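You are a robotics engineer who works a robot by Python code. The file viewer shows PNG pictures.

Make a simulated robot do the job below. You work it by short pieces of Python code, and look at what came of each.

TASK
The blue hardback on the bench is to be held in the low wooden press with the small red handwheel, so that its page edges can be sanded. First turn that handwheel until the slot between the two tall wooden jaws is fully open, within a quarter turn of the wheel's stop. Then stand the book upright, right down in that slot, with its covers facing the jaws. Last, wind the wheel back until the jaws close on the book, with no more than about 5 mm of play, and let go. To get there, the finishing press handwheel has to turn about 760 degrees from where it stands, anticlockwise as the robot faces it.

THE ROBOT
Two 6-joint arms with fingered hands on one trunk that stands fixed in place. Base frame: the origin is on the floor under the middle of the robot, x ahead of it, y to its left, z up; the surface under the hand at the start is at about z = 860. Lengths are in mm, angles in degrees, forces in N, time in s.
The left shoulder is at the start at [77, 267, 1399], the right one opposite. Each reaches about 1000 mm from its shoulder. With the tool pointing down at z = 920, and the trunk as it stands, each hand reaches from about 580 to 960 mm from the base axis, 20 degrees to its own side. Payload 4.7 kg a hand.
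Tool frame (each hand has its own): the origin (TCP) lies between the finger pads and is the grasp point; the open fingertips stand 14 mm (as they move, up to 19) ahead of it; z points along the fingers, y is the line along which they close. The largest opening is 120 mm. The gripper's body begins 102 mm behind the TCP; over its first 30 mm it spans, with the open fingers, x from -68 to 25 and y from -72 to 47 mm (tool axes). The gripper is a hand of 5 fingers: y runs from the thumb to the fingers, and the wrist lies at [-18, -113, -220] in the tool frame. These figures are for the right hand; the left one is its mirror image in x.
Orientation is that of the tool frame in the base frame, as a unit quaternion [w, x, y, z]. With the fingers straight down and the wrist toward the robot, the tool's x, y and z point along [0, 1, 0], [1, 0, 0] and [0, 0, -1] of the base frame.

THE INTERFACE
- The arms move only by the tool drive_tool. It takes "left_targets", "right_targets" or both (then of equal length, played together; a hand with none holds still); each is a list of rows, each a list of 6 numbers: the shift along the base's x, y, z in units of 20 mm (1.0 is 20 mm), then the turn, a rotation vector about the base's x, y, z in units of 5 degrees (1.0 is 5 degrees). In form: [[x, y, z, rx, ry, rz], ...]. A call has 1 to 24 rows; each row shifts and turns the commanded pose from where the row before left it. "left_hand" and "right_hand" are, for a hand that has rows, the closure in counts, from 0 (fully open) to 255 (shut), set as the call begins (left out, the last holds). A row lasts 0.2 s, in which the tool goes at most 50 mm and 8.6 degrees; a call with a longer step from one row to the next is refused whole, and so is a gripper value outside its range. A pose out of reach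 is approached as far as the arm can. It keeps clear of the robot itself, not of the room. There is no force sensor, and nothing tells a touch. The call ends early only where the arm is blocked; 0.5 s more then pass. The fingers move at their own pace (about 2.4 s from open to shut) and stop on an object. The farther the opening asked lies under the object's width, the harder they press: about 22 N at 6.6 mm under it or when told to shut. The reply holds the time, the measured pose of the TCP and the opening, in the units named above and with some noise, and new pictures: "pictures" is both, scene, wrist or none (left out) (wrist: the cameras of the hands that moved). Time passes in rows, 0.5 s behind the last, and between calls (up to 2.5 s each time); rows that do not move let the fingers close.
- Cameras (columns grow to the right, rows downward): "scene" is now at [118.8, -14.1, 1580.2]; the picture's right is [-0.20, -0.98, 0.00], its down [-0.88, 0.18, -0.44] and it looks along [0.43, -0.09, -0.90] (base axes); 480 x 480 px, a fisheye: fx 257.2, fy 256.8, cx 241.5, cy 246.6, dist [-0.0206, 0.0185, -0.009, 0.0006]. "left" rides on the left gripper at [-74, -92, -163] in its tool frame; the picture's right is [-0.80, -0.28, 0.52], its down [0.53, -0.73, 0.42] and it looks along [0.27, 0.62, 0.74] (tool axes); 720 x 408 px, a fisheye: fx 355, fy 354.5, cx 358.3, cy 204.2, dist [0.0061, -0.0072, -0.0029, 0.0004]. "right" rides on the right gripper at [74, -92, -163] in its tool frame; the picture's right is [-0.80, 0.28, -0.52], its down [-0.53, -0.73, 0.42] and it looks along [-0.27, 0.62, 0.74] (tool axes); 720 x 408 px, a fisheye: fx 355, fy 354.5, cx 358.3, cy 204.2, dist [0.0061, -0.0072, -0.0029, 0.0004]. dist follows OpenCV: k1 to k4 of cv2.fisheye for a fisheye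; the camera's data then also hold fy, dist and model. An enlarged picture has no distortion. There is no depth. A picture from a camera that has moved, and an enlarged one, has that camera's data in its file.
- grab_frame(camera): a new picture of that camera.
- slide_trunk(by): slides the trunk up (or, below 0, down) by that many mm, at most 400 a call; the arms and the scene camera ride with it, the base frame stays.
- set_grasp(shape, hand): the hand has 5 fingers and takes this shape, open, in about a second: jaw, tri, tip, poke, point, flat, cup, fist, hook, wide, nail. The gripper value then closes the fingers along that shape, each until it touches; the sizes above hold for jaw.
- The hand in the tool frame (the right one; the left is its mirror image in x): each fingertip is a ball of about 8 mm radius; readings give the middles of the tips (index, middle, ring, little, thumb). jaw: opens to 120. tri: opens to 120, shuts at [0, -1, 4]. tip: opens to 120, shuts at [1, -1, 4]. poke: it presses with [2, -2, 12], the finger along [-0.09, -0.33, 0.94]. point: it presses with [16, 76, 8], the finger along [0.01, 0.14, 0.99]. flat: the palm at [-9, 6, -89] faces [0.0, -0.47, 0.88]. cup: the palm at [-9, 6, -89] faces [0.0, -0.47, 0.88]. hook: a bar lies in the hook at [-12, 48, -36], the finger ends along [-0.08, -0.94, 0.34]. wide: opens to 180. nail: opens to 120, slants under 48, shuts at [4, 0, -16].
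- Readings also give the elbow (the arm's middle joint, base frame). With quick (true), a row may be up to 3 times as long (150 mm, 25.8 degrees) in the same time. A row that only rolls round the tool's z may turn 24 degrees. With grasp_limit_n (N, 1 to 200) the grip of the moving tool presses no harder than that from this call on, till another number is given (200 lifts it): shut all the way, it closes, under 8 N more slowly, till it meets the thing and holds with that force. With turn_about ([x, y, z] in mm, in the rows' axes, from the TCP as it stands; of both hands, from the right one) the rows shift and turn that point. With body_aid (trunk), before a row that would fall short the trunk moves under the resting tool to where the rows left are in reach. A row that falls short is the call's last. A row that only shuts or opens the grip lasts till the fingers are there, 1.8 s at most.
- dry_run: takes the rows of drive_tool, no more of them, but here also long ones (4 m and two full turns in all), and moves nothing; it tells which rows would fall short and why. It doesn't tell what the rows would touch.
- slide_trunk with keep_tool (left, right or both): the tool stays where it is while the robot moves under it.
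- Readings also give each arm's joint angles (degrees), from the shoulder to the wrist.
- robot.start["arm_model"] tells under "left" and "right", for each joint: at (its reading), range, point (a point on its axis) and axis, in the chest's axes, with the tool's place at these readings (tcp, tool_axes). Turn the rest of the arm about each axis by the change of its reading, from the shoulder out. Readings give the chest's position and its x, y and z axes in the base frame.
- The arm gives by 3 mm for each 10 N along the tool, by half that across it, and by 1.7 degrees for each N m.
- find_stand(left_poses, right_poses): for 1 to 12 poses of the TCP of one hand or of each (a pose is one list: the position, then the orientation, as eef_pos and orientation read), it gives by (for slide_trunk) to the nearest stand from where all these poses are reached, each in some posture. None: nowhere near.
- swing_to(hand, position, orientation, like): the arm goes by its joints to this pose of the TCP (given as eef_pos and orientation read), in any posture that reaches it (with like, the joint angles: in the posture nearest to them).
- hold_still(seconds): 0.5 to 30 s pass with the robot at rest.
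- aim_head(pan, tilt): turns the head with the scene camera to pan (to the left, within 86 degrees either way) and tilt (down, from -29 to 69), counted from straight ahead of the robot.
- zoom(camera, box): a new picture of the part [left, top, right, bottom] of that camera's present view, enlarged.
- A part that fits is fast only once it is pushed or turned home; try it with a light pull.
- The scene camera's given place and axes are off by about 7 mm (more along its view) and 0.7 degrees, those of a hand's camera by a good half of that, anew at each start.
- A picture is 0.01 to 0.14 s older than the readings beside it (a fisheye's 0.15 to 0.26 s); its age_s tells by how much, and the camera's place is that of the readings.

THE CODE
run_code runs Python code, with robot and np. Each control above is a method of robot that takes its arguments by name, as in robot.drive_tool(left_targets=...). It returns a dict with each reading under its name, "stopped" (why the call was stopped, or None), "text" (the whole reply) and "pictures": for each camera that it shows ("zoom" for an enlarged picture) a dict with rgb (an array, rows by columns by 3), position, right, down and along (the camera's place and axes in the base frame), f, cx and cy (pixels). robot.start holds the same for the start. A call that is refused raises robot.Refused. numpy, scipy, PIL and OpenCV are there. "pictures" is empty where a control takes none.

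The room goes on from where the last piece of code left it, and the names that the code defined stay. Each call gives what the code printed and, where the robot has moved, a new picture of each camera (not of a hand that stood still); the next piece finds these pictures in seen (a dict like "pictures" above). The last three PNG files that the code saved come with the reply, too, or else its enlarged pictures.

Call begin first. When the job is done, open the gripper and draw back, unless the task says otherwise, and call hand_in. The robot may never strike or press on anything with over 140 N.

Request:
begin()

```text
The code runs in /workdir/runs/start0.
clock: 0.0
left_eef_pos: [568.2, 451.2, 1130.9]
left_orientation: [0.0, 0.707, 0.708, -0.001]
left_finger_gap: 119.6
left_shape: jaw
left_fingertips: [[-7.5, 67.9, 3.9], [13.2, 67.8, 4.2], [32.5, 69.4, -0.2], [50.6, 66.1, -22.0], [0.3, -69.3, 3.8]]
left_joint angles: [17.7, 57.3, 0.0, 122.5, 50.0, -90.2, 31.5]
left_elbow: [206.7, 618.5, 1193.2]
right_eef_pos: [499.2, -534.0, 1132.5]
right_orientation: [0.0, 0.707, 0.707, 0.0]
right_finger_gap: 119.4
right_shape: jaw
right_fingertips: [[6.5, 68.2, 3.9], [-13.2, 68.4, 4.8], [-32.8, 69.2, 0.9], [-50.5, 66.6, -22.4], [0.5, -68.0, 2.5]]
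right_joint angles: [-4.5, 85.6, 0.0, 122.9, 62.3, -57.9, 38.0]
right_elbow: [88.2, -691.7, 1364.1]
trunk travel left (down, up): [-875.0, 65.0]
chest position: [3.5, -0.3, 1397.4]
chest axes: [[1.0, -0.0004, -0.0028], [0.0004, 1.0, 0.0004], [0.0028, -0.0004, 1.0]]
head pan, tilt: [-11.8, 63.8]
at 0 s; pictures: scene, right, left
```

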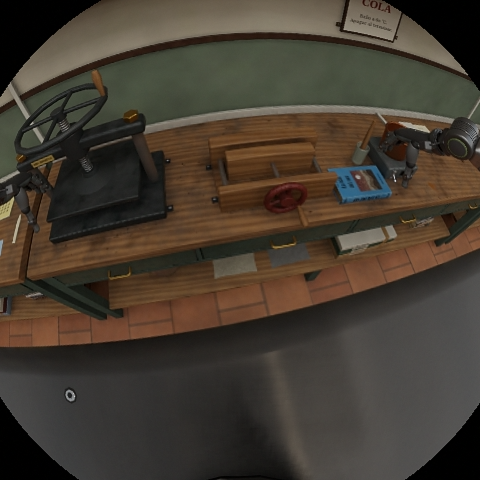

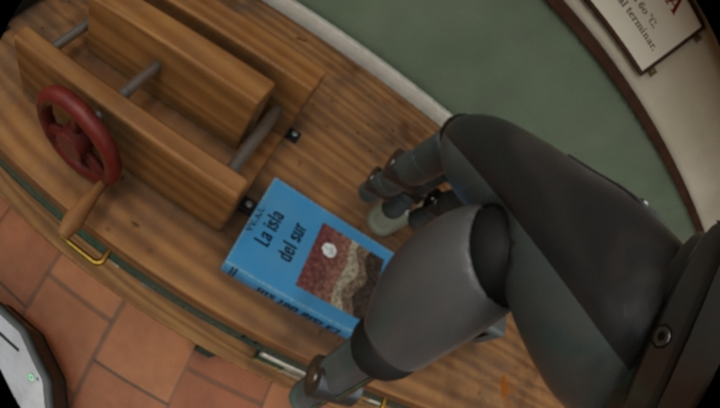

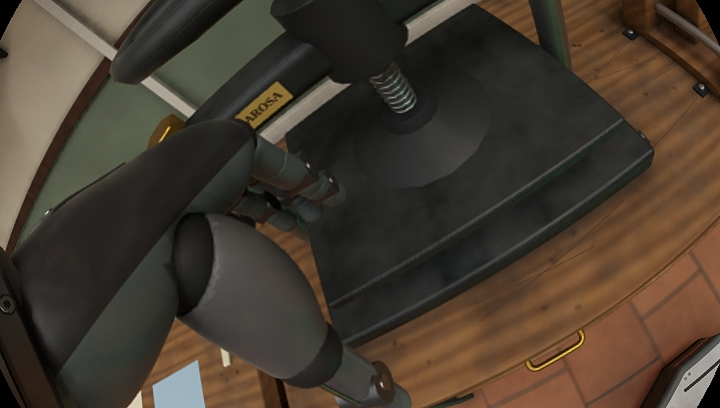

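```python
print(robot.start.keys())
print(robot.start['arm_model'])
for k,v in robot.start['pictures'].items():
    print(k,{a:b for a,b in v.items() if a!='rgb'})
z1=robot.zoom(camera='scene',box=[195,115,355,245])
print(z1['text'])
z2=robot.zoom(camera='scene',box=[310,110,450,230])
z3=robot.zoom(camera='right',box=[0,0,330,280])
```

```text
dict_keys(['stopped', 'text', 'clock', 'left_eef_pos', 'left_orientation', 'left_finger_gap', 'left_shape', 'left_fingertips', 'left_joint angles', 'left_elbow', 'right_eef_pos', 'right_orientation', 'right_finger_gap', 'right_shape', 'right_fingertips', 'right_joint angles', 'right_elbow', 'trunk travel left (down, up)', 'chest position', 'chest axes', 'head pan, tilt', 'pictures', 'arm_model'])
{'left': {'at': [17.73, 57.27, 0.0, 122.46, 50.0, -90.15, 31.47], 'range': [[-66.0, 170.0], [-23.0, 147.0], [0.0, 0.0], [2.0, 144.0], [-164.0, 164.0], [-115.0, 115.0], [-172.0, 172.0]], 'point': [[66.1, 191.8, 0.4], [72.9, 267.0, 1.4], [103.0, 373.4, -63.3], [203.9, 618.6, -204.9], [297.4, 585.3, -159.5], [447.6, 469.7, -44.4], [480.9, 469.7, -88.1]], 'axis': [[0.0008, -0.9555, -0.2952], [0.9517, -0.0899, 0.2936], [0.0, 0.0, 0.0], [0.1983, -0.55, -0.8112], [-0.6772, 0.5215, -0.5191], [-0.4153, -0.8533, -0.3154], [-0.6056, 0.0007, 0.7958]], 'slides': [False, False, False, False, False, False, False], 'tcp': [562.1, 451.7, -264.1], 'tool_axes': [[-0.0001, 1.0, -0.0009], [1.0, 0.0001, 0.0047], [0.0047, -0.0009, -1.0]]}, 'right': {'at': [-4.46, 85.6, 0.0, 122.88, 62.26, -57.92, 38.02], 'range': [[-66.0, 170.0], [-23.0, 147.0], [0.0, 0.0], [2.0, 144.0], [-164.0, 164.0], [-115.0, 115.0], [-172.0, 172.0]], 'point': [[66.1, -190.7, 0.6], [64.4, -266.3, 0.7], [60.8, -394.0, -9.0], [84.6, -692.6, -33.8], [190.3, -665.7, -39.1], [379.4, -550.0, -43.4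], [412.7, -550.0, -87.2]], 'axis': [[-0.0008, -0.9552, 0.2959], [-0.9972, 0.023, 0.0716], [0.0, 0.0, 0.0], [0.0696, -0.0771, 0.9946], [0.8529, 0.5218, -0.0192], [0.4904, -0.7878, 0.3726], [0.6049, -0.0001, -0.7963]], 'slides': [False, False, False, False, False, False, False], 'tcp': [493.7, -532.2, -263.2], 'tool_axes': [[0.0001, 1.0, 0.0], [1.0, -0.0001, 0.0038], [0.0038, 0.0, -1.0]]}}
scene {'position': array([ 118.8,  -14.1, 1580.2]), 'right': array([-2.046e-01, -9.789e-01,  2.000e-04]), 'down': array([-0.8791,  0.1836, -0.4398]), 'along': array([ 0.4304, -0.0901, -0.8981]), 'f': 257.2, 'cx': 241.5, 'cy': 246.6, 'fy': 256.8, 'dist': array([-0.0206,  0.0185, -0.009 ,  0.0006]), 'model': 'fisheye', 'age_s': 0.166}
right {'position': array([ 408.4, -459.4, 1294.6]), 'right': array([ 0.2795, -0.8037,  0.5253]), 'down': array([-0.7334, -0.5317, -0.4234]), 'along': array([ 0.6197, -0.2669, -0.7381]), 'f': 355.0, 'cx': 358.3, 'cy': 204.2, 'fy': 354.5, 'dist': array([ 0.0061, -0.0072, -0.0029,  0.0004]), 'model': 'fisheye', 'age_s': 0.222}
left {'position': array([ 476.2,  376. , 1294.5]), 'right': array([-0.279 , -0.8043, -0.5247]), 'down': array([-0.7322,  0.5316, -0.4256]), 'along': array([ 0.6213,  0.2655, -0.7372]), 'f': 355.0, 'cx': 358.3, 'cy': 204.2, 'fy': 354.5, 'dist': array([ 0.0061, -0.0072, -0.0029,  0.0004]), 'model': 'fisheye', 'age_s': 0.194}
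2.55 times; it has an f, cx and cy of its own
at 0 s; pictures: 002_zoom.png, 003_zoom.png, 004_zoom.png
```

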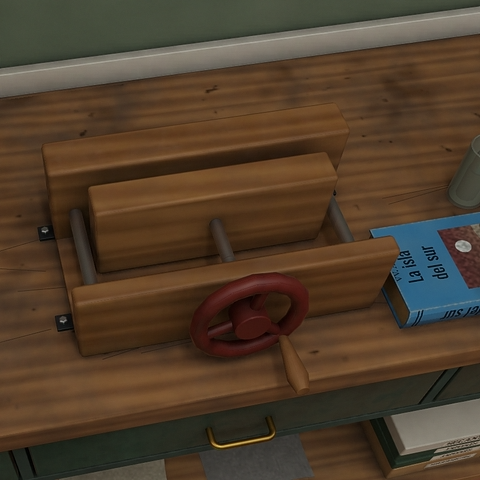

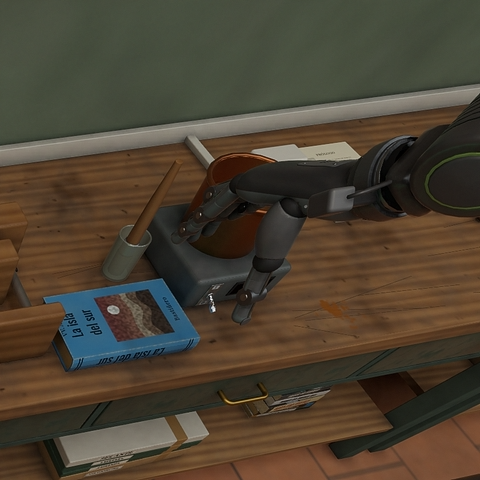

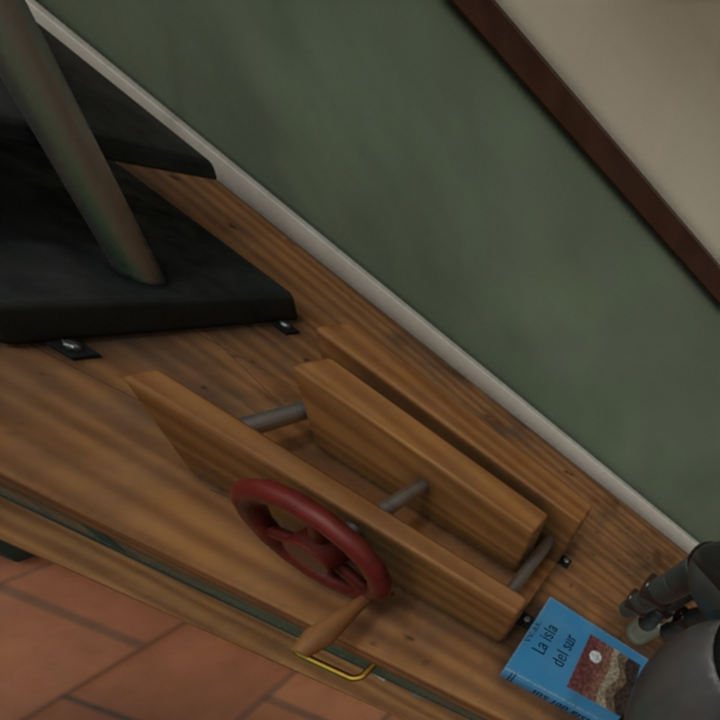

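```python
import cv2
from PIL import Image, ImageDraw
from scipy.spatial.transform import Rotation as R
np.set_printoptions(precision=2,suppress=True,linewidth=160)
def ray(c,u,v):
    x=(u-c['cx'])/c['f']; y=(v-c['cy'])/c.get('fy',c['f'])
    if c.get('model')=='fisheye':
        td=np.hypot(x,y); k=c['dist']; t=td
        for i in range(20):
            t=td/(1+k[0]*t**2+k[1]*t**4+k[2]*t**6+k[3]*t**8)
        s=np.sin(t)/max(td,1e-9)
        d=np.array([x*s,y*s,np.cos(t)])
    else:
        d=np.array([x,y,1.]); d/=np.linalg.norm(d)
    w=d[0]*np.array(c['right'])+d[1]*np.array(c['down'])+d[2]*np.array(c['along'])
    return np.array(c['position'],float), w/np.linalg.norm(w)
def proj(c,P):
    p=np.array(P,float)-np.array(c['position'])
    x,y,z=p@np.array(c['right']),p@np.array(c['down']),p@np.array(c['along'])
    if c.get('model')=='fisheye':
        r=np.hypot(x,y); t=np.arctan2(r,z); k=c['dist']
        td=t*(1+k[0]*t**2+k[1]*t**4+k[2]*t**6+k[3]*t**8)
        return np.array([c['cx']+c['f']*td*x/max(r,1e-9), c['cy']+c.get('fy',c['f'])*td*y/max(r,1e-9)])
    return np.array([c['cx']+c['f']*x/z, c['cy']+c.get('fy',c['f'])*y/z])
def onplane(c,u,v,val,ax=2):
    o,d=ray(c,u,v); return o+d*(val-o[ax])/d[ax]
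def tri(*obs):
    A=np.zeros((3,3)); b=np.zeros(3); rs=[ray(*o) for o in obs]
    for o,d in rs:
        M=np.eye(3)-np.outer(d,d); A+=M; b+=M@o
    P=np.linalg.solve(A,b)
    return P,[round(float(np.linalg.norm(np.cross(P-o,d))),1) for o,d in rs]
def Z(cam,box):
    return robot.zoom(camera=cam,box=box)['pictures']['zoom']
def save(c,name,scale=1):
    im=Image.fromarray(np.array(c['rgb']).astype(np.uint8))
    if scale!=1: im=im.resize((int(im.width*scale),int(im.height*scale)),Image.LANCZOS)
    im.save(name)
Z1=z1['pictures']['zoom'];Z2=z2['pictures']['zoom'];Z3=z3['pictures']['zoom']
for c in (Z1,Z2,Z3): print({a:b for a,b in c.items() if a!='rgb'}, c['rgb'].shape)
print('handle tip',tri((Z1,301,386),(Z3,303,648)))
print('hub',tri((Z1,253,326),(Z3,305,557)))
print('bolt L front',tri((Z1,63,321),(Z3,72,345)))
print('front plate top left front',tri((Z1,73,300),(Z3,126,377)))
print('front plate top right front',tri((Z1,399,249),(Z3,516,612)))
print('mov jaw top left front',tri((Z1,91,199),(Z3,296,367)))
print('mov jaw top right front',tri((Z1,337,174),(Z3,534,530)))
print('book far left',tri((Z1,371,230),(Z3,549,598)))
print('book near left',tri((Z1,410,313),(Z3,502,671)))
a=Z('scene',[255,170,325,240])
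b=Z('right',[20,70,180,260])
c=Z('right',[200,160,400,360])
```

```text
{'position': array([ 118.8,  -14.1, 1580.2]), 'right': array([-0.2 , -0.98,  0.  ]), 'down': array([-0.88,  0.18, -0.44]), 'along': array([ 0.43, -0.09, -0.9 ]), 'f': 656.9, 'cx': 132.6, 'cy': 443.2, 'age_s': 0.166} (480, 480, 3)
{'position': array([ 118.8,  -14.1, 1580.2]), 'right': array([-0.2 , -0.98,  0.  ]), 'down': array([-0.88,  0.18, -0.44]), 'along': array([ 0.43, -0.09, -0.9 ]), 'f': 494.2, 'cx': -135.5, 'cy': 458.1, 'age_s': 0.166} (480, 480, 3)
{'position': array([ 408.4, -459.4, 1294.6]), 'right': array([ 0.28, -0.8 ,  0.53]), 'down': array([-0.73, -0.53, -0.42]), 'along': array([ 0.62, -0.27, -0.74]), 'f': 288.6, 'cx': 618.8, 'cy': 618.8, 'age_s': 0.222} (720, 720, 3)
handle tip (array([ 478.3 , -296.65,  899.88]), [0.1, 0.1])
hub (array([ 546.44, -249.86,  941.13]), [0.9, 0.9])
bolt L front (array([594.34, -28.94, 963.37]), [8.3, 8.3])
front plate top left front (array([612.43, -46.56, 956.36]), [3.6, 3.6])
front plate top right front (array([ 603.52, -447.56,  965.03]), [1.4, 1.4])
mov jaw top left front (array([732.36, -92.03, 981.4 ]), [9.8, 9.8])
mov jaw top right front (array([ 722.49, -404.86,  982.55]), [1.1, 1.1])
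book far left (array([ 703.99, -475.83,  889.09]), [1.4, 1.4])
book near left (array([ 557.37, -473.53,  890.7 ]), [2.0, 2.0])
at 0 s; pictures: 005_zoom.png, 006_zoom.png, 007_zoom.png
```

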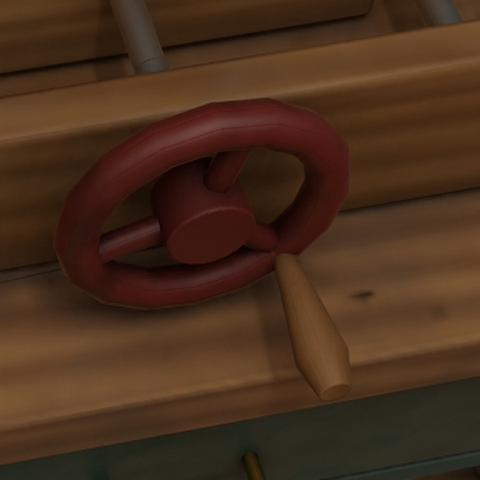

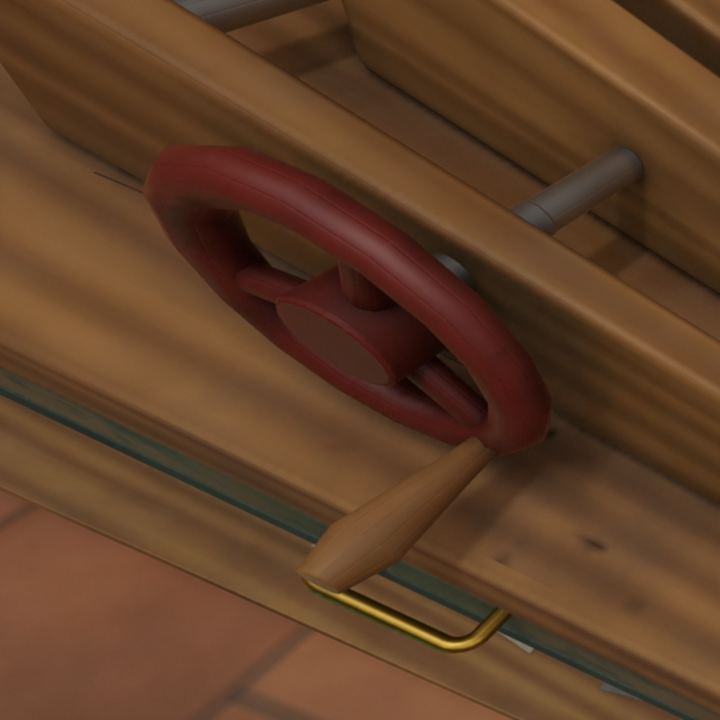

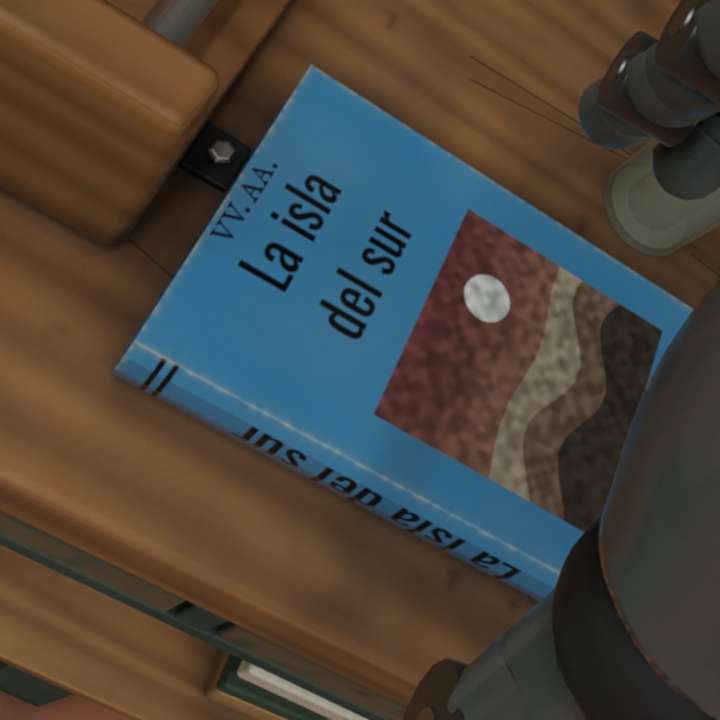

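```python
A,B,C=a,b,c
print('hub',tri((A,211,234),(B,333,343)))
print('tip',tri((A,335,391),(B,319,583)))
print('root',tri((A,286,256),(B,484,447)))
print('screw at jaw',tri((Z1,216,223),(B,632,162)))
print('drawer handle',tri((Z1,270,417),(B,505,611)))
for p in [(0,447),(240,400),(479,352)]: print('edge',onplane(Z1,*p,860))
for p in [(0,405),(240,365),(479,330)]: print('edge',onplane(A,*p,860))
for p in [(0,345),(240,490),(500,625)]: print('edgeB',onplane(B,*p,860))
for p in [(82,356),(381,303)]: print('front plate bottom',onplane(Z1,*p,860))
for p in [(42,297),(162,278),(199,337),(73,357)]: print('book',onplane(Z2,*p,890))
AM=robot.start['arm_model']
def chest(r):
    return np.array(r['chest position']), np.array(r['chest axes']).T
def fk(side,q,ch):
    m=AM[side]; Rm=np.eye(3); t=np.zeros(3); pts=[]
    for i in range(7):
        p=np.array(m['point'][i]); pts.append(Rm@p+t)
        ax=np.array(m['axis'][i])
        if np.linalg.norm(ax)<.5: continue
        Ri=R.from_rotvec(ax/np.linalg.norm(ax)*np.radians(q[i]-m['at'][i])).as_matrix()
        t=t+Rm@(p-Ri@p); Rm=Rm@Ri
    P=Rm@np.array(m['tcp'])+t; T=Rm@np.array(m['tool_axes']).T
    cp,cR=ch
    return cp+cR@P, cR@T, [cp+cR@p for p in pts]
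from scipy.optimize import least_squares
def ik(side,P,T,q0,ch):
    m=AM[side]; idx=[0,1,3,4,5,6]
    lo=np.array([m['range'][i][0] for i in idx]); hi=np.array([m['range'][i][1] for i in idx])
    def full(x):
        q=np.zeros(7); q[idx]=x; return q
    def f(x):
        p,t,_=fk(side,full(x),ch)
        return np.r_[p-P, 300*R.from_matrix(t@T.T).as_rotvec()]
    s=least_squares(f,np.clip(np.array(q0,float)[idx],lo+.1,hi-.1),bounds=(lo,hi))
    return full(s.x), np.linalg.norm(s.fun)
def ikall(side,P,T,ch,n=20):
    m=AM[side]; rng=np.random.default_rng(0); out=[]
    for k in range(n):
        q0=[rng.uniform(*r) for r in m['range']]
        q,e=ik(side,P,T,q0,ch)
        if e<2 and not any(np.abs(q-o).max()<2 for o in out): out.append(q)
    return out
def q2R(q): return R.from_quat([q[1],q[2],q[3],q[0]]).as_matrix()
def R2q(T):
    q=R.from_matrix(T).as_quat(); return [float(q[3]),float(q[0]),float(q[1]),float(q[2])]
def TT(y,z):
    z=np.array(z,float); z/=np.linalg.norm(z); y=np.array(y,float); y-=z*(y@z); y/=np.linalg.norm(y)
    return np.array([np.cross(y,z),y,z]).T
st=robot.start; ch=chest(st)
print(fk('right',st['right_joint angles'],ch)[:2])
for name,ysgn in (('thumb right',1),('thumb left',-1)):
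  for ang in (0,30,60,90):
    T=TT([0,ysgn,0],[np.sin(np.radians(ang)),0,-np.cos(np.radians(ang))])
    sols=ikall('right',np.array([495,-250,941.]),T,ch,10)
    print(name,ang)
    for q in sols: print('   ',q,'elbow',fk('right',q,ch)[2][3],'wrist',fk('right',q,ch)[2][5])
```

```text
hub (array([ 546.3 , -249.65,  939.65]), [0.5, 0.5])
tip (array([ 472.77, -297.76,  897.8 ]), [0.1, 0.1])
root (array([ 552.81, -298.36,  898.39]), [0.7, 0.7])
screw at jaw (array([ 718.18, -250.86,  935.83]), [0.5, 0.5])
drawer handle (array([ 530.1 , -308.31,  723.03]), [0.2, 0.2])
edge [491.91  72.71 860.  ]
edge [ 495.63 -231.38  860.  ]
edge [ 501.35 -557.77  860.  ]
edge [ 519.46 -142.73  860.  ]
edge [ 517.31 -270.15  860.  ]
edge [ 512.28 -399.24  860.  ]
edgeB [ 509.66 -135.91  860.  ]
edgeB [ 499.05 -233.18  860.  ]
edgeB [ 494.39 -347.28  860.  ]
front plate bottom [601.53 -47.61 860.  ]
front plate bottom [ 603.01 -461.4   860.  ]
book [ 707.32 -472.8   890.  ]
book [ 705.99 -712.33  890.  ]
book [ 561.93 -710.82  890.  ]
book [ 566.31 -475.9   890.  ]
(array([ 495.93, -532.37, 1132.34]), array([[-0.,  1.,  0.],
       [ 1.,  0.,  0.],
       [ 0.,  0., -1.]]))
thumb right 0
    [  15.43   20.72    0.    106.91 -117.82  107.35  117.68] elbow [ 219.98 -410.43 1022.09] wrist [ 512.83 -363.44 1161.25]
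    [  15.42   20.74    0.    106.92   62.2  -107.35  -62.31] elbow [ 219.94 -410.54 1022.11] wrist [ 512.78 -363.45 1161.25]
thumb right 30
    [   1.03   20.53    0.    122.22 -125.87   84.62   99.75] elbow [ 109.87 -416.17  998.53] wrist [ 400.32 -363.45 1140.65]
    [  1.02  20.54   0.   122.23  54.14 -84.61 -80.25] elbow [ 109.83 -416.28  998.57] wrist [ 400.28 -363.44 1140.63]
thumb right 60
    [ -13.68   16.05    0.    122.92 -121.93   54.67   66.34] elbow [  -5.31 -383.12  992.29] wrist [ 313.18 -363.46 1066.55]
    [ -13.69   16.06    0.    122.93   58.08  -54.67 -113.65] elbow [  -5.34 -383.2   992.32] wrist [ 313.15 -363.43 1066.54]
thumb right 90
    [-19.68  11.12   0.   108.67 -77.93  39.21  -0.78] elbow [ -50.48 -344.46  993.32] wrist [ 274.77 -363.46  958.8 ]
thumb left 0
    [  13.44  -17.92    0.    111.45  -61.55 -113.94   66.11] elbow [ 187.43 -130.05 1008.45] wrist [ 477.18 -136.54 1161.24]
    [  13.45  -17.91    0.    111.44  118.47  113.94 -113.88] elbow [ 187.49 -130.15 1008.43] wrist [ 477.21 -136.57 1161.26]
thumb left 30
thumb left 60
thumb left 90
at 0 s; pictures: none, as the robot has not moved
```

```python
CMD={s:[np.array(st[s+'_eef_pos'],float),q2R(st[s+'_orientation'])] for s in ('left','right')}
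LAST=st
def sync(side,r=None):
    r=r or LAST
    CMD[side]=[np.array(r[side+'_eef_pos'],float),q2R(r[side+'_orientation'])]
def rows_for(side,poses):
    P,T=CMD[side]; rows=[]
    for p,t in poses:
        rows.append([float(v) for v in np.r_[(np.array(p)-P)/20, np.degrees(R.from_matrix(t@T.T).as_rotvec())/5]]); P,T=np.array(p,float),t
    return rows
def interp(P0,T0,P1,T1,step=25,astep=6):
    rv=R.from_matrix(T1@T0.T).as_rotvec()
    n=max(1,int(np.ceil(max(np.linalg.norm(P1-P0)/step,np.degrees(np.linalg.norm(rv))/astep))))
    return [(P0+(P1-P0)*i/n, R.from_rotvec(rv*i/n).as_matrix()@T0) for i in range(1,n+1)]
def report(side,r=None):
    r=r or LAST
    P=np.array(r[side+'_eef_pos']);T=q2R(r[side+'_orientation'])
    print(side,'pos',P,'err',P-CMD[side][0],'aerr',np.degrees(R.from_matrix(T@CMD[side][1].T).as_rotvec()),'gap',r[side+'_finger_gap'],'q',r[side+'_joint angles'],'stop',r['stopped'])
def play(side,poses,hand=None,verbose=True,**kw):
    global LAST
    for i in range(0,len(poses),24):
        ps=poses[i:i+24]; args={side+'_targets':rows_for(side,ps)}
        if hand is not None: args[side+'_hand']=hand
        r=robot.drive_tool(**args,**kw); LAST=r
        CMD[side]=[np.array(ps[-1][0],float),ps[-1][1]]
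        if r['stopped']:
            report(side); print(r['text']); sync(side); raise RuntimeError('stopped: '+str(r['stopped']))
    if verbose: report(side)
    return r
def move(side,P=None,T=None,step=25,astep=6,**kw):
    P0,T0=CMD[side]
    P=P0 if P is None else np.array(P,float); T=T0 if T is None else T
    return play(side,interp(P0,T0,P,T,step,astep),**kw)
def dry(side,way):
    return robot.dry_run(**{side+'_targets':rows_for(side,way)})['text']
def grip(side,v,n=1,**kw):
    return play(side,[tuple(CMD[side])]*n,hand=v,**kw)
def TA(a): return TT([0,1,0],[np.sin(np.radians(a)),0,-np.cos(np.radians(a))])
print(dry('right',[(np.array([420,-400,1100.]),TA(30)),(np.array([410,-298,960.]),TA(60)),(np.array([490,-298,898.]),TA(60)),(np.array([490,-250,875.]),TA(60)),(np.array([490,-186,939.]),TA(60)),(np.array([490,-250,1003.]),TA(60))]))
```

```text
every row is in reach
right fingertips at the last pose, as now bent (base frame): [[489.0, -181.0, 995.0], [500.0, -181.0, 1012.0], [506.0, -180.0, 1032.0], [496.0, -182.0, 1058.0], [492.0, -318.0, 1002.0]]
at 0 s; pictures: scene
```

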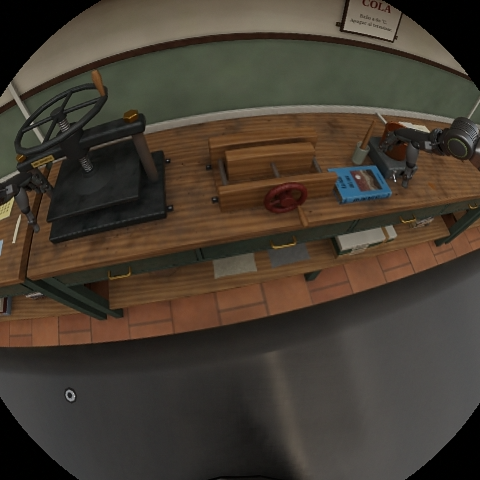

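```python
move('right',[430,-400,1100],TA(30))
V1=robot.grab_frame(camera='right')['pictures']['right']; save(V1,'v1.png')
move('right',[400,-330,960],TA(60))
```

```text
right pos [ 429.2 -398.2 1100.9] err [-0.8  1.8  0.9] aerr [0.   0.34 0.  ] gap 119.8 q [-11.8, 79.7, 0.0, 132.3, 93.9, -45.2, -70.2] stop None
right pos [ 398.2 -328.   961.3] err [-1.8  2.   1.3] aerr [ 0.11  0.1  -0.2 ] gap 119.8 q [-28.7, 35.0, 0.0, 129.3, 74.5, -39.3, -117.2] stop None
at 7 s; pictures: scene, right, v1.png
```

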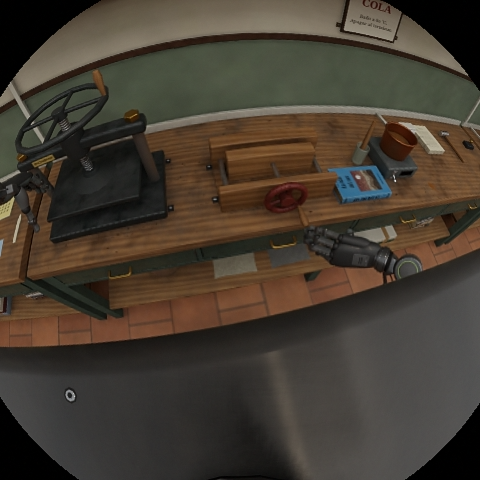

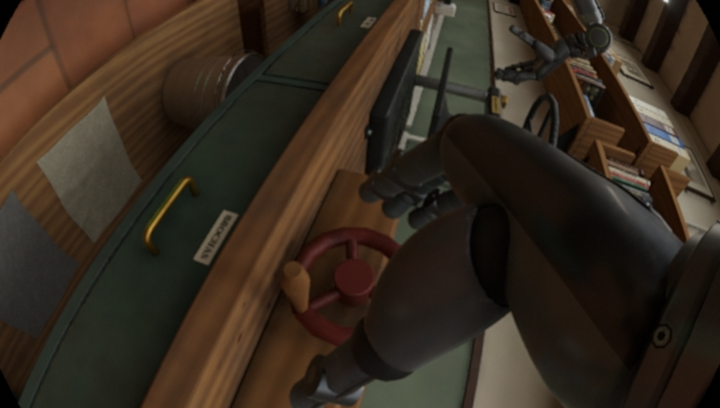

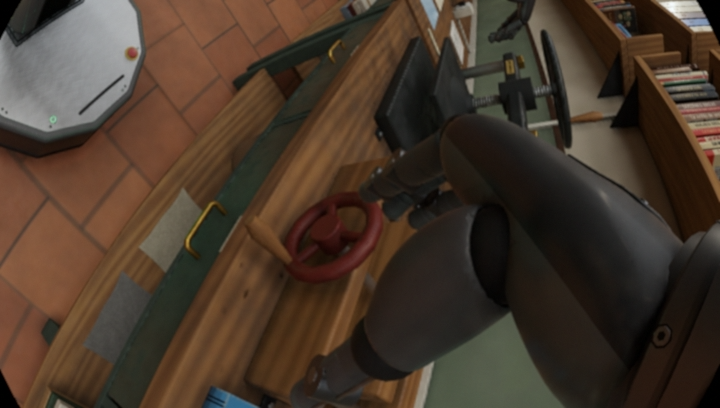

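```python
D=Z('right',[260,210,410,360])
E=Z('scene',[325,140,410,225])
F=Z('scene',[330,95,480,215])
```

```text
at 7 s; pictures: 014_zoom.png, 015_zoom.png, 016_zoom.png
```

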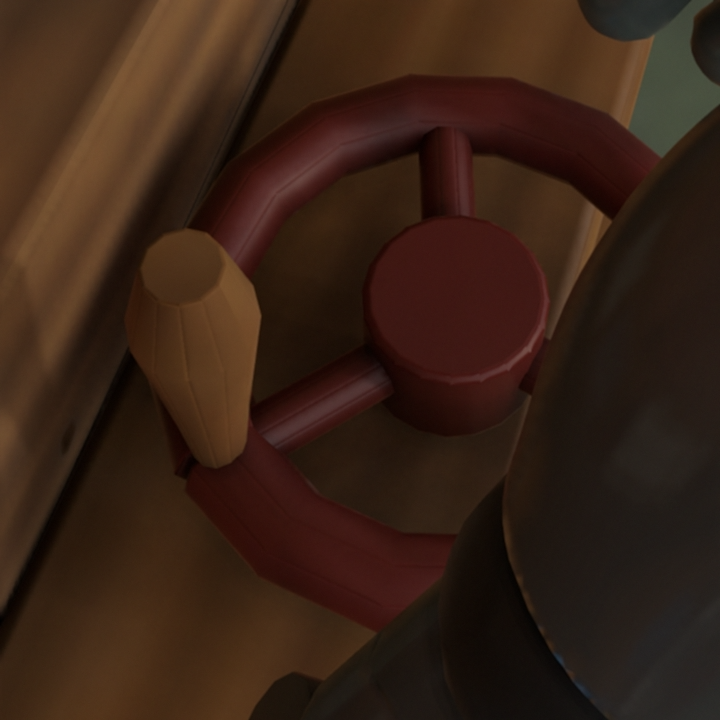

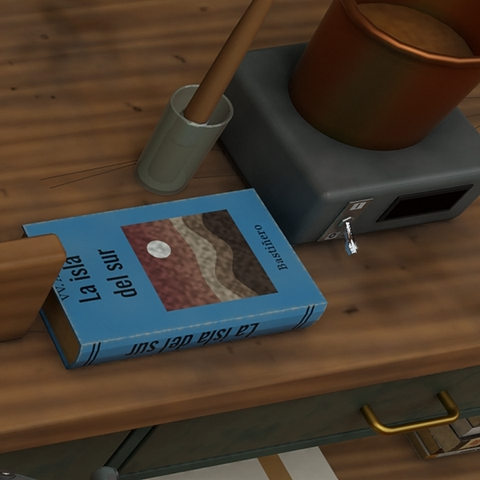

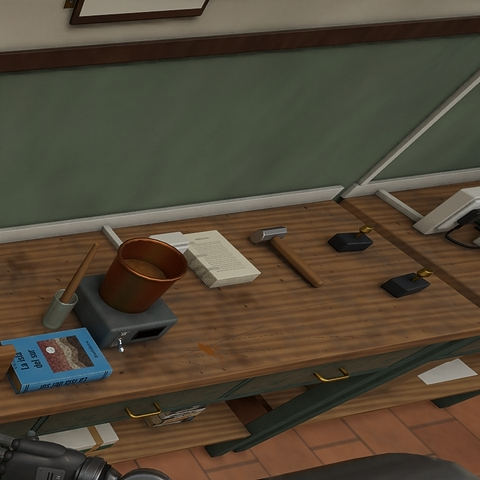

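```python
print('hub',tri((A,211,234),(B,333,343),(D,456,296)), tri((B,333,343),(D,456,296)))
print('tip',tri((A,335,391),(B,319,583),(D,182,267)), tri((B,319,583),(D,182,267)))
print('root',tri((A,286,256),(B,484,447),(D,219,444)), tri((B,484,447),(D,219,444)))
print('hub r', np.linalg.norm(onplane(D,365,300,545,0)-onplane(D,547,300,545,0))/2)
print('handle d', np.linalg.norm(onplane(D,126,315,490,0)-onplane(D,261,318,490,0)))
print('fat', tri((A,323,358),(B,368,540),(D,193,318)))
print(robot.set_grasp(shape='jaw',hand='right')['text'])
```

```text
hub (array([ 545.85, -251.23,  942.61]), [2.6, 1.2, 2.9]) (array([ 544.02, -253.97,  944.74]), [1.0, 1.0])
tip (array([ 472.47, -298.76,  901.46]), [2.6, 0.5, 2.5]) (array([ 472.04, -300.58,  903.57]), [0.5, 0.5])
root (array([ 551.78, -299.36,  902.32]), [2.5, 1.2, 2.5]) (array([ 549.94, -301.59,  904.62]), [0.4, 0.4])
hub r 21.07733506516296
handle d 25.3567277522802
fat (array([ 492.97, -298.69,  901.5 ]), [3.2, 1.0, 2.4])
clock: 7.7
left_eef_pos: [569.4, 451.9, 1130.0]
left_orientation: [0.0, 0.707, 0.708, -0.001]
left_finger_gap: 119.6
left_shape: jaw
left_fingertips: [[-7.5, 67.9, 3.9], [13.2, 67.8, 4.2], [32.5, 69.4, -0.2], [50.6, 66.1, -22.0], [0.3, -69.3, 3.8]]
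left_joint angles: [17.9, 57.0, 0.0, 122.3, 49.9, -90.4, 31.2]
left_elbow: [208.2, 617.3, 1192.9]
right_eef_pos: [397.7, -328.1, 961.2]
right_orientation: [0.499, 0.002, 0.866, 0.0]
right_finger_gap: 119.8
right_shape: jaw
right_fingertips: [[6.5, 68.2, 3.9], [-13.2, 68.4, 4.8], [-32.8, 69.2, 0.9], [-50.5, 66.6, -22.4], [0.5, -68.0, 2.5]]
right_joint angles: [-28.7, 35.0, 0.0, 129.3, 74.5, -39.3, -117.0]
right_elbow: [-110.7, -504.1, 1082.3]
trunk travel left (down, up): [-875.0, 65.0]
chest position: [1.9, 0.6, 1398.8]
chest axes: [[1.0, 0.0, -0.0018], [0.0, 1.0, -0.0005], [0.0018, 0.0005, 1.0]]
head pan, tilt: [-11.8, 63.8]
at 8 s; pictures: scene
```

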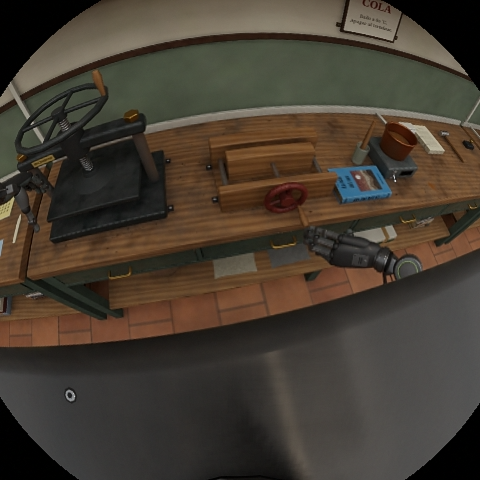

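```python
LAST=robot.set_grasp(shape='tri',hand='right')
r=grip('right',150)
print(r['right_fingertips'])
r=move('right',[440,-301,903],TA(60),step=15)
print(r['right_fingertips'])
G=Z('right',[230,170,430,370])
H=Z('scene',[255,170,345,260])
```

```text
right pos [ 397.8 -328.1  961.2] err [-2.2  1.9  1.2] aerr [ 0.11  0.1  -0.2 ] gap 49.9 q [-28.7, 35.0, 0.0, 129.3, 74.5, -39.3, -117.0] stop None
[[9.8, 32.4, 3.3], [-9.6, 33.7, 5.0], [-29.7, -8.6, -65.8], [-43.2, -10.2, -74.0], [0.7, -34.5, 3.3]]
right pos [ 439.5 -299.2  904.2] err [-0.5  1.8  1.2] aerr [ 0.11  0.1  -0.2 ] gap 50.4 q [-22.6, 23.3, 0.0, 119.8, 71.7, -45.7, -125.3] stop None
[[10.4, 32.4, 4.9], [-9.6, 33.7, 5.0], [-29.7, -8.6, -65.8], [-43.2, -9.7, -74.1], [0.7, -34.5, 3.3]]
at 13 s; pictures: scene, right, 022_zoom.png, 023_zoom.png
```

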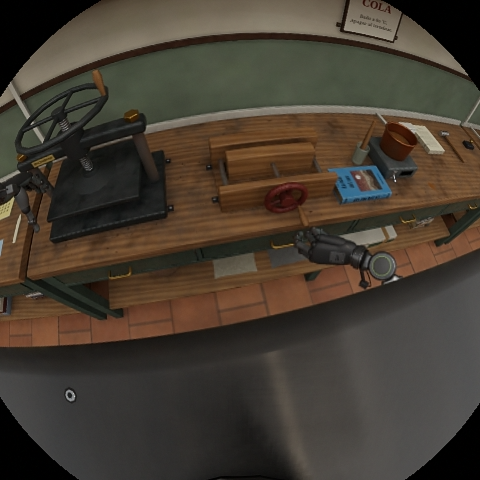

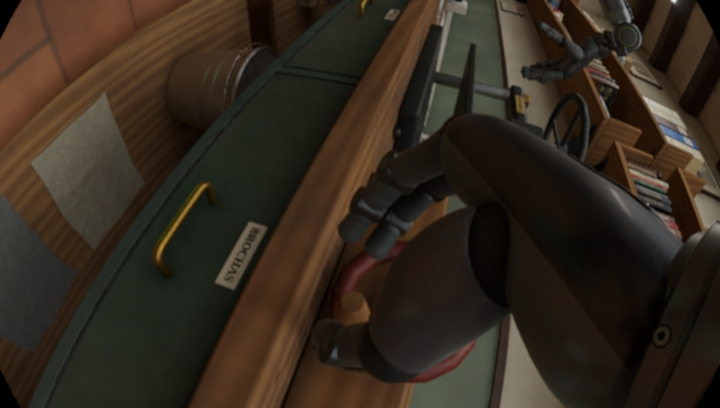

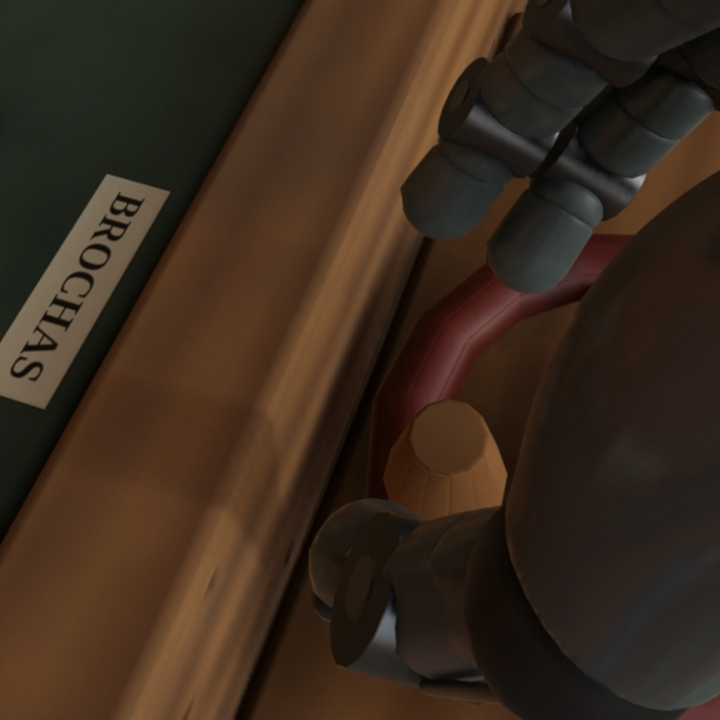

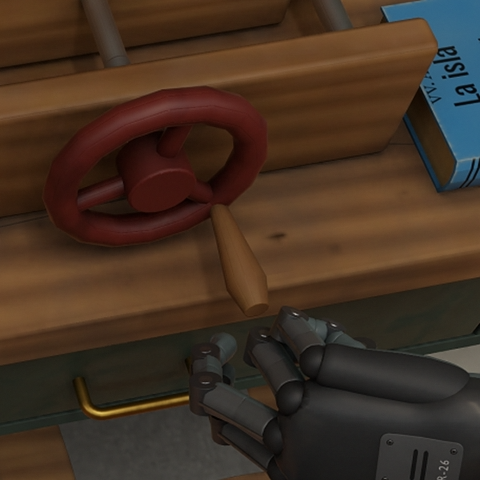

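```python
def tips(side,r=None):
    r=r or LAST
    P=np.array(r[side+'_eef_pos']);T=q2R(r[side+'_orientation'])
    return [P+T@np.array(f) for f in r[side+'_fingertips']]
def overlay(c,pts,name,rad=None,lines=()):
    im=Image.fromarray(np.array(c['rgb']).astype(np.uint8)); d=ImageDraw.Draw(im)
    for p in pts:
        u,v=proj(c,p); s=3
        if rad: s=c['f']*rad/((np.array(p)-c['position'])@c['along'])
        d.ellipse([u-s,v-s,u+s,v+s],outline=(0,255,0)); d.point([u,v],fill=(255,255,0))
    for p,q in lines:
        d.line([tuple(proj(c,np.array(p)*(1-t)+np.array(q)*t)) for t in np.linspace(0,1,10)],fill=(255,255,0))
    im.save(name)
overlay(G,tips('right')+[[472,-300.5,903.5]],'g.png',8)
overlay(H,tips('right')+[[472,-300.5,903.5]],'h.png',8)
print(tri((B,319,583),(D,182,267),(G,448,437)))
print(onplane(G,448,437,472,0),onplane(D,182,267,472,0))
```

```text
(array([ 472.15, -300.82,  903.47]), [0.8, 0.2, 0.6])
[ 472.   -301.45  903.32] [ 472.   -301.12  903.48]
at 13 s; pictures: g.png, h.png
```

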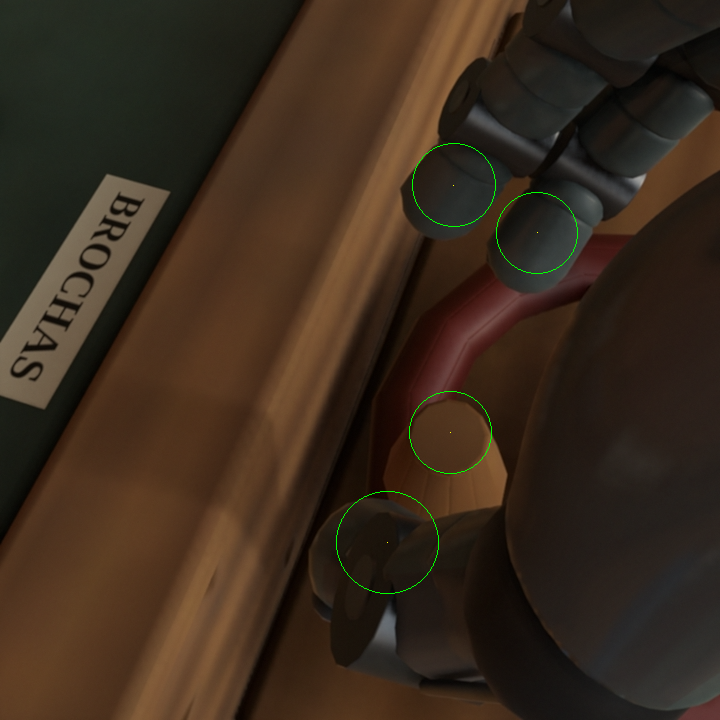

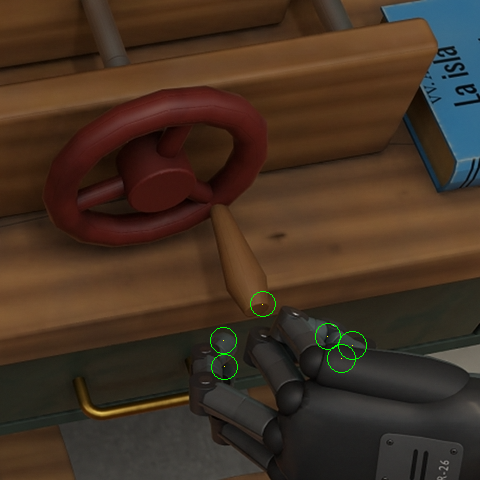

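```python
CMD['right'][0]=CMD['right'][0]+np.array([-0.7,1.8,1.2])
YC,ZC,RC=-253.0,944.0,63.0
XG=490.; DZ=2.3
def crank(th): return np.array([XG,YC-RC*np.cos(np.radians(th)),ZC+RC*np.sin(np.radians(th))+DZ])
TH=-41.
r=move('right',crank(TH),TA(60),step=10)
G=Z('right',[230,170,430,370])
H=Z('scene',[255,170,345,260])
```

```text
right pos [ 490.2 -302.1  904.4] err [ 0.2  -1.55 -0.57] aerr [ 0.11  0.1  -0.2 ] gap 50.4 q [-15.9, 23.1, 0.0, 115.4, 70.0, -47.1, -122.7] stop None
at 15 s; pictures: scene, right, 026_zoom.png, 027_zoom.png
```

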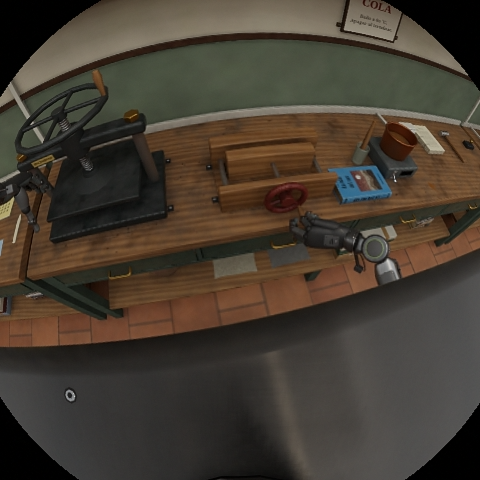

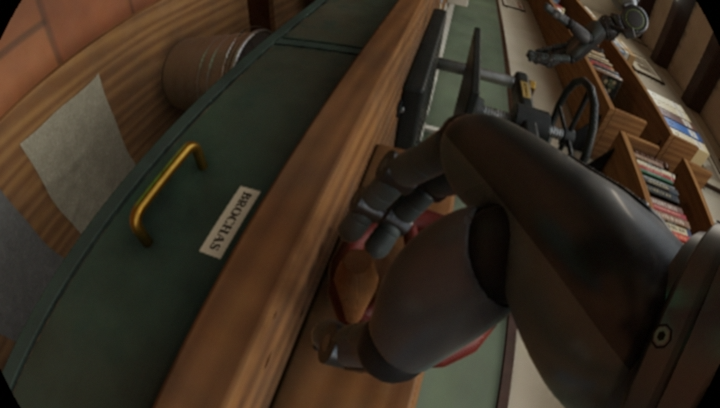

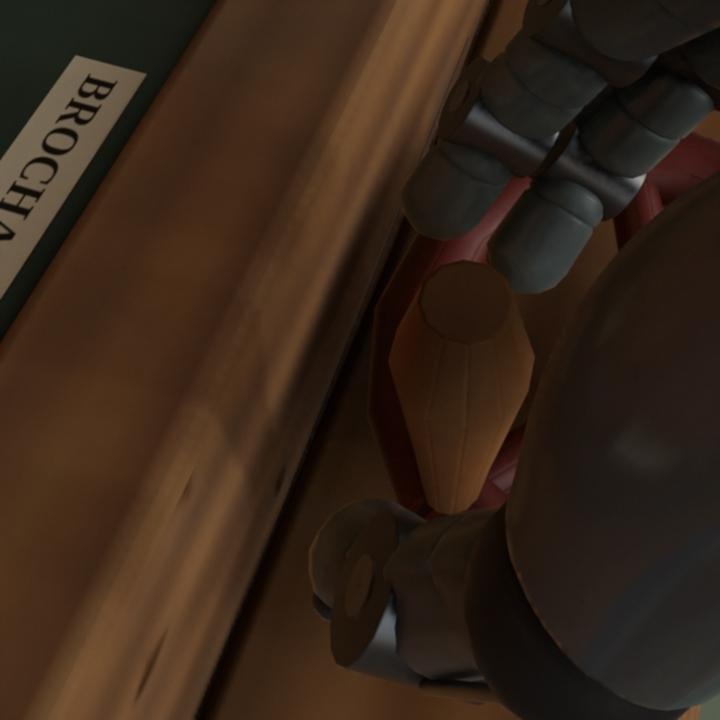

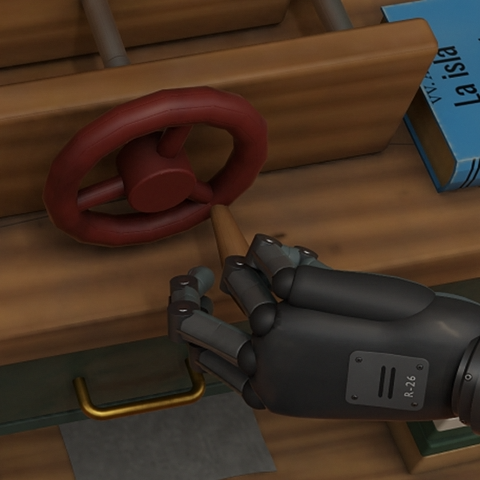

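```python
move('right',crank(TH)+[0,1,0])
r=grip('right',255,grasp_limit_n=15)
print(r['right_fingertips'])
G0=Z('right',[260,200,430,370])
def turn(dth,step=9,**kw):
    global TH
    n=int(np.ceil(abs(dth)/step)); ths=TH+dth*np.arange(1,n+1)/n
    r=play('right',[(crank(t),TA(60)) for t in ths],**kw)
    TH=ths[-1]; print('TH',TH,'tips',r['right_fingertips'][0],r['right_fingertips'][1],r['right_fingertips'][4]); return r
r=turn(45,step=6)
G=Z('right',[260,200,430,370])
H=Z('scene',[245,160,345,260])
```

```text
right pos [ 490.3 -300.4  903.7] err [ 0.3  -0.85 -1.27] aerr [ 0.11 -0.   -0.2 ] gap 50.4 q [-15.9, 23.0, 0.0, 115.4, 69.9, -47.1, -122.8] stop None
right pos [ 490.6 -300.1  903.6] err [ 0.6  -0.55 -1.37] aerr [-0.04  0.25 -0.16] gap 17.3 q [-15.8, 23.0, 0.0, 115.4, 69.9, -47.2, -122.7] stop None
[[11.0, 15.2, 4.9], [-10.2, 19.9, 5.2], [-29.1, -8.2, -72.5], [-43.5, -9.0, -80.3], [-0.2, -16.5, 3.1]]
right pos [ 489.7 -315.   950.7] err [-0.3   0.85  0.01] aerr [0.   0.25 0.  ] gap 14.6 q [-15.4, 29.4, 0.0, 121.3, 69.1, -46.7, -113.1] stop None
TH 4.0 tips [8.3, 6.9, 2.1] [-9.8, 21.4, 5.9] [4.5, -8.0, 2.0]
at 20 s; pictures: scene, right, 031_zoom.png, 033_zoom.png, 034_zoom.png
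```

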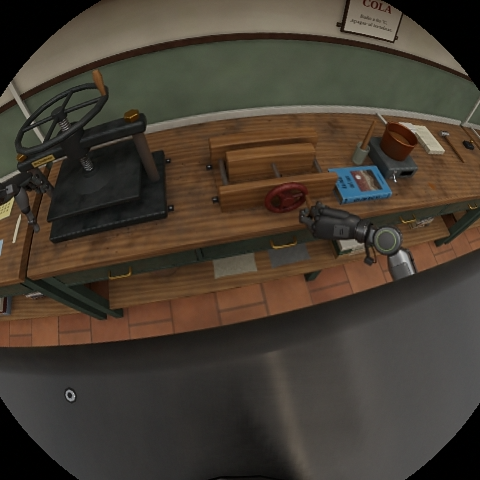

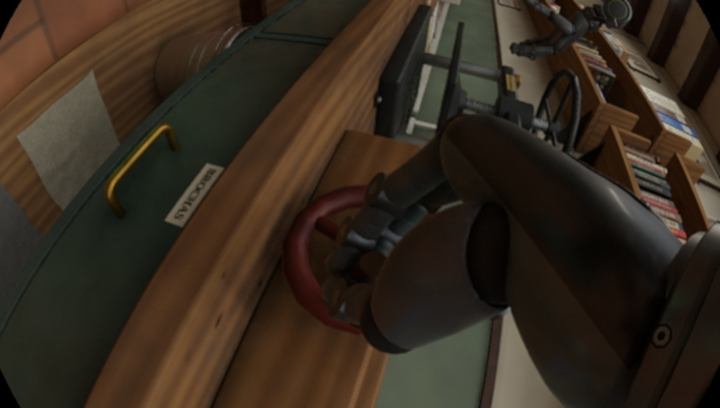

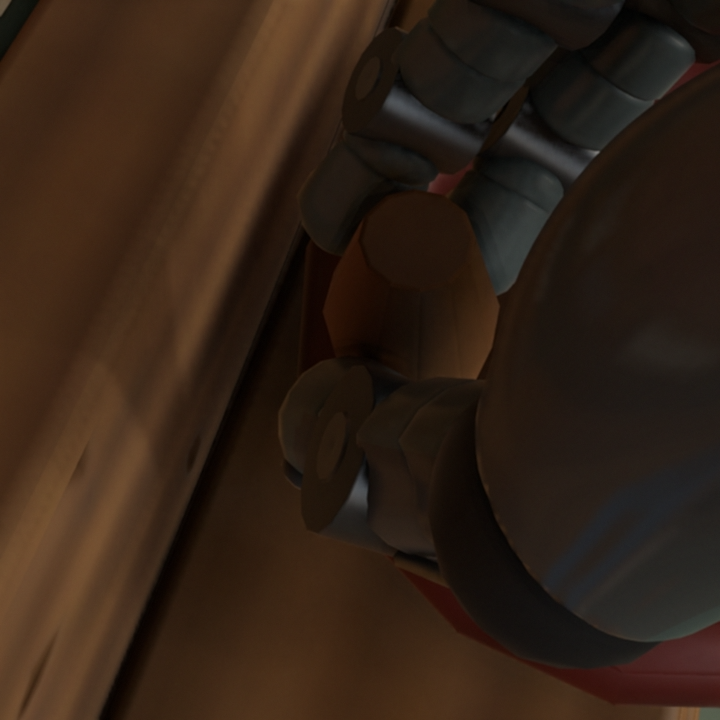

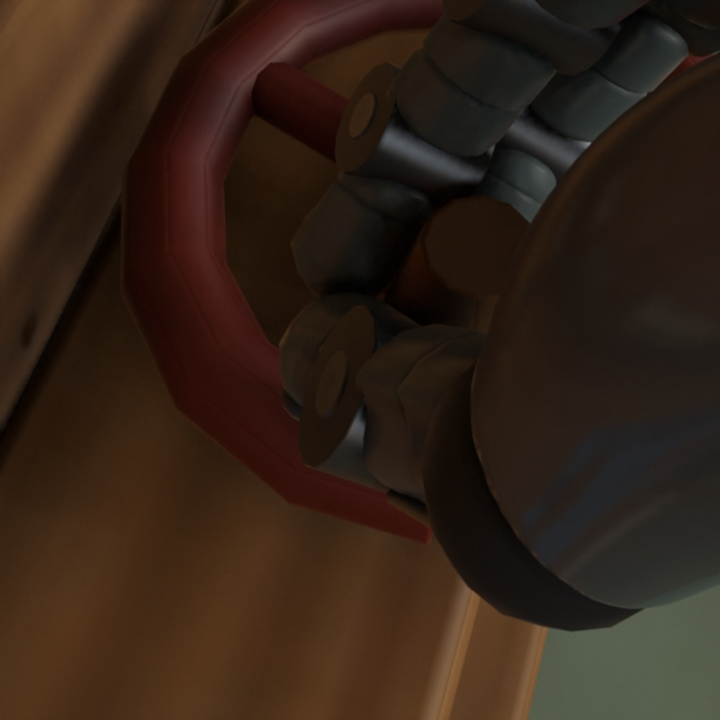

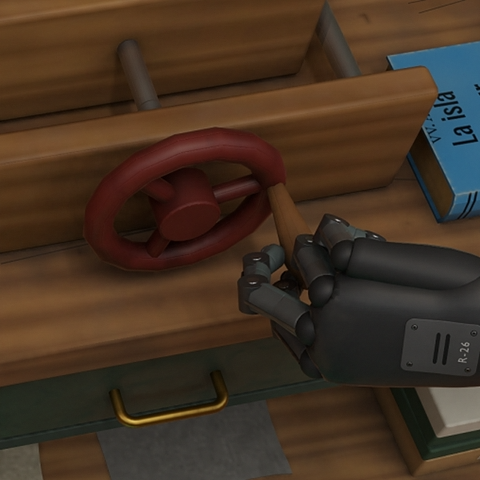

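```python
r=grip('right',150,grasp_limit_n=200)
move('right',CMD['right'][0]+[-80,0,0],step=15)
LAST=robot.set_grasp(shape='poke',hand='right')
r=grip('right',0,n=3)
print(r['right_fingertips'])
G=Z('right',[230,150,480,400])
H=Z('scene',[245,160,365,280])
```

```text
right pos [ 490.6 -316.5  950.2] err [ 0.6  -0.65 -0.49] aerr [ 0.11  0.16 -0.2 ] gap 49.6 q [-15.4, 29.5, 0.0, 121.2, 69.2, -46.5, -113.2] stop None
right pos [ 408.8 -315.3  949.9] err [-1.2   0.55 -0.79] aerr [ 0.02  0.16 -0.26] gap 49.6 q [-26.7, 31.0, 0.0, 127.9, 72.2, -42.2, -117.7] stop None
right pos [ 408.5 -315.3  949.9] err [-1.5   0.55 -0.79] aerr [ 0.11  0.16 -0.2 ] gap 0.0 q [-26.8, 31.0, 0.0, 127.9, 72.2, -42.2, -117.7] stop None
[[3.1, 1.2, 3.6], [-10.8, -4.5, -56.3], [-30.1, -9.4, -65.6], [-43.9, -10.5, -74.6], [7.5, -3.9, -48.9]]
at 26 s; pictures: scene, right, 040_zoom.png, 041_zoom.png
```

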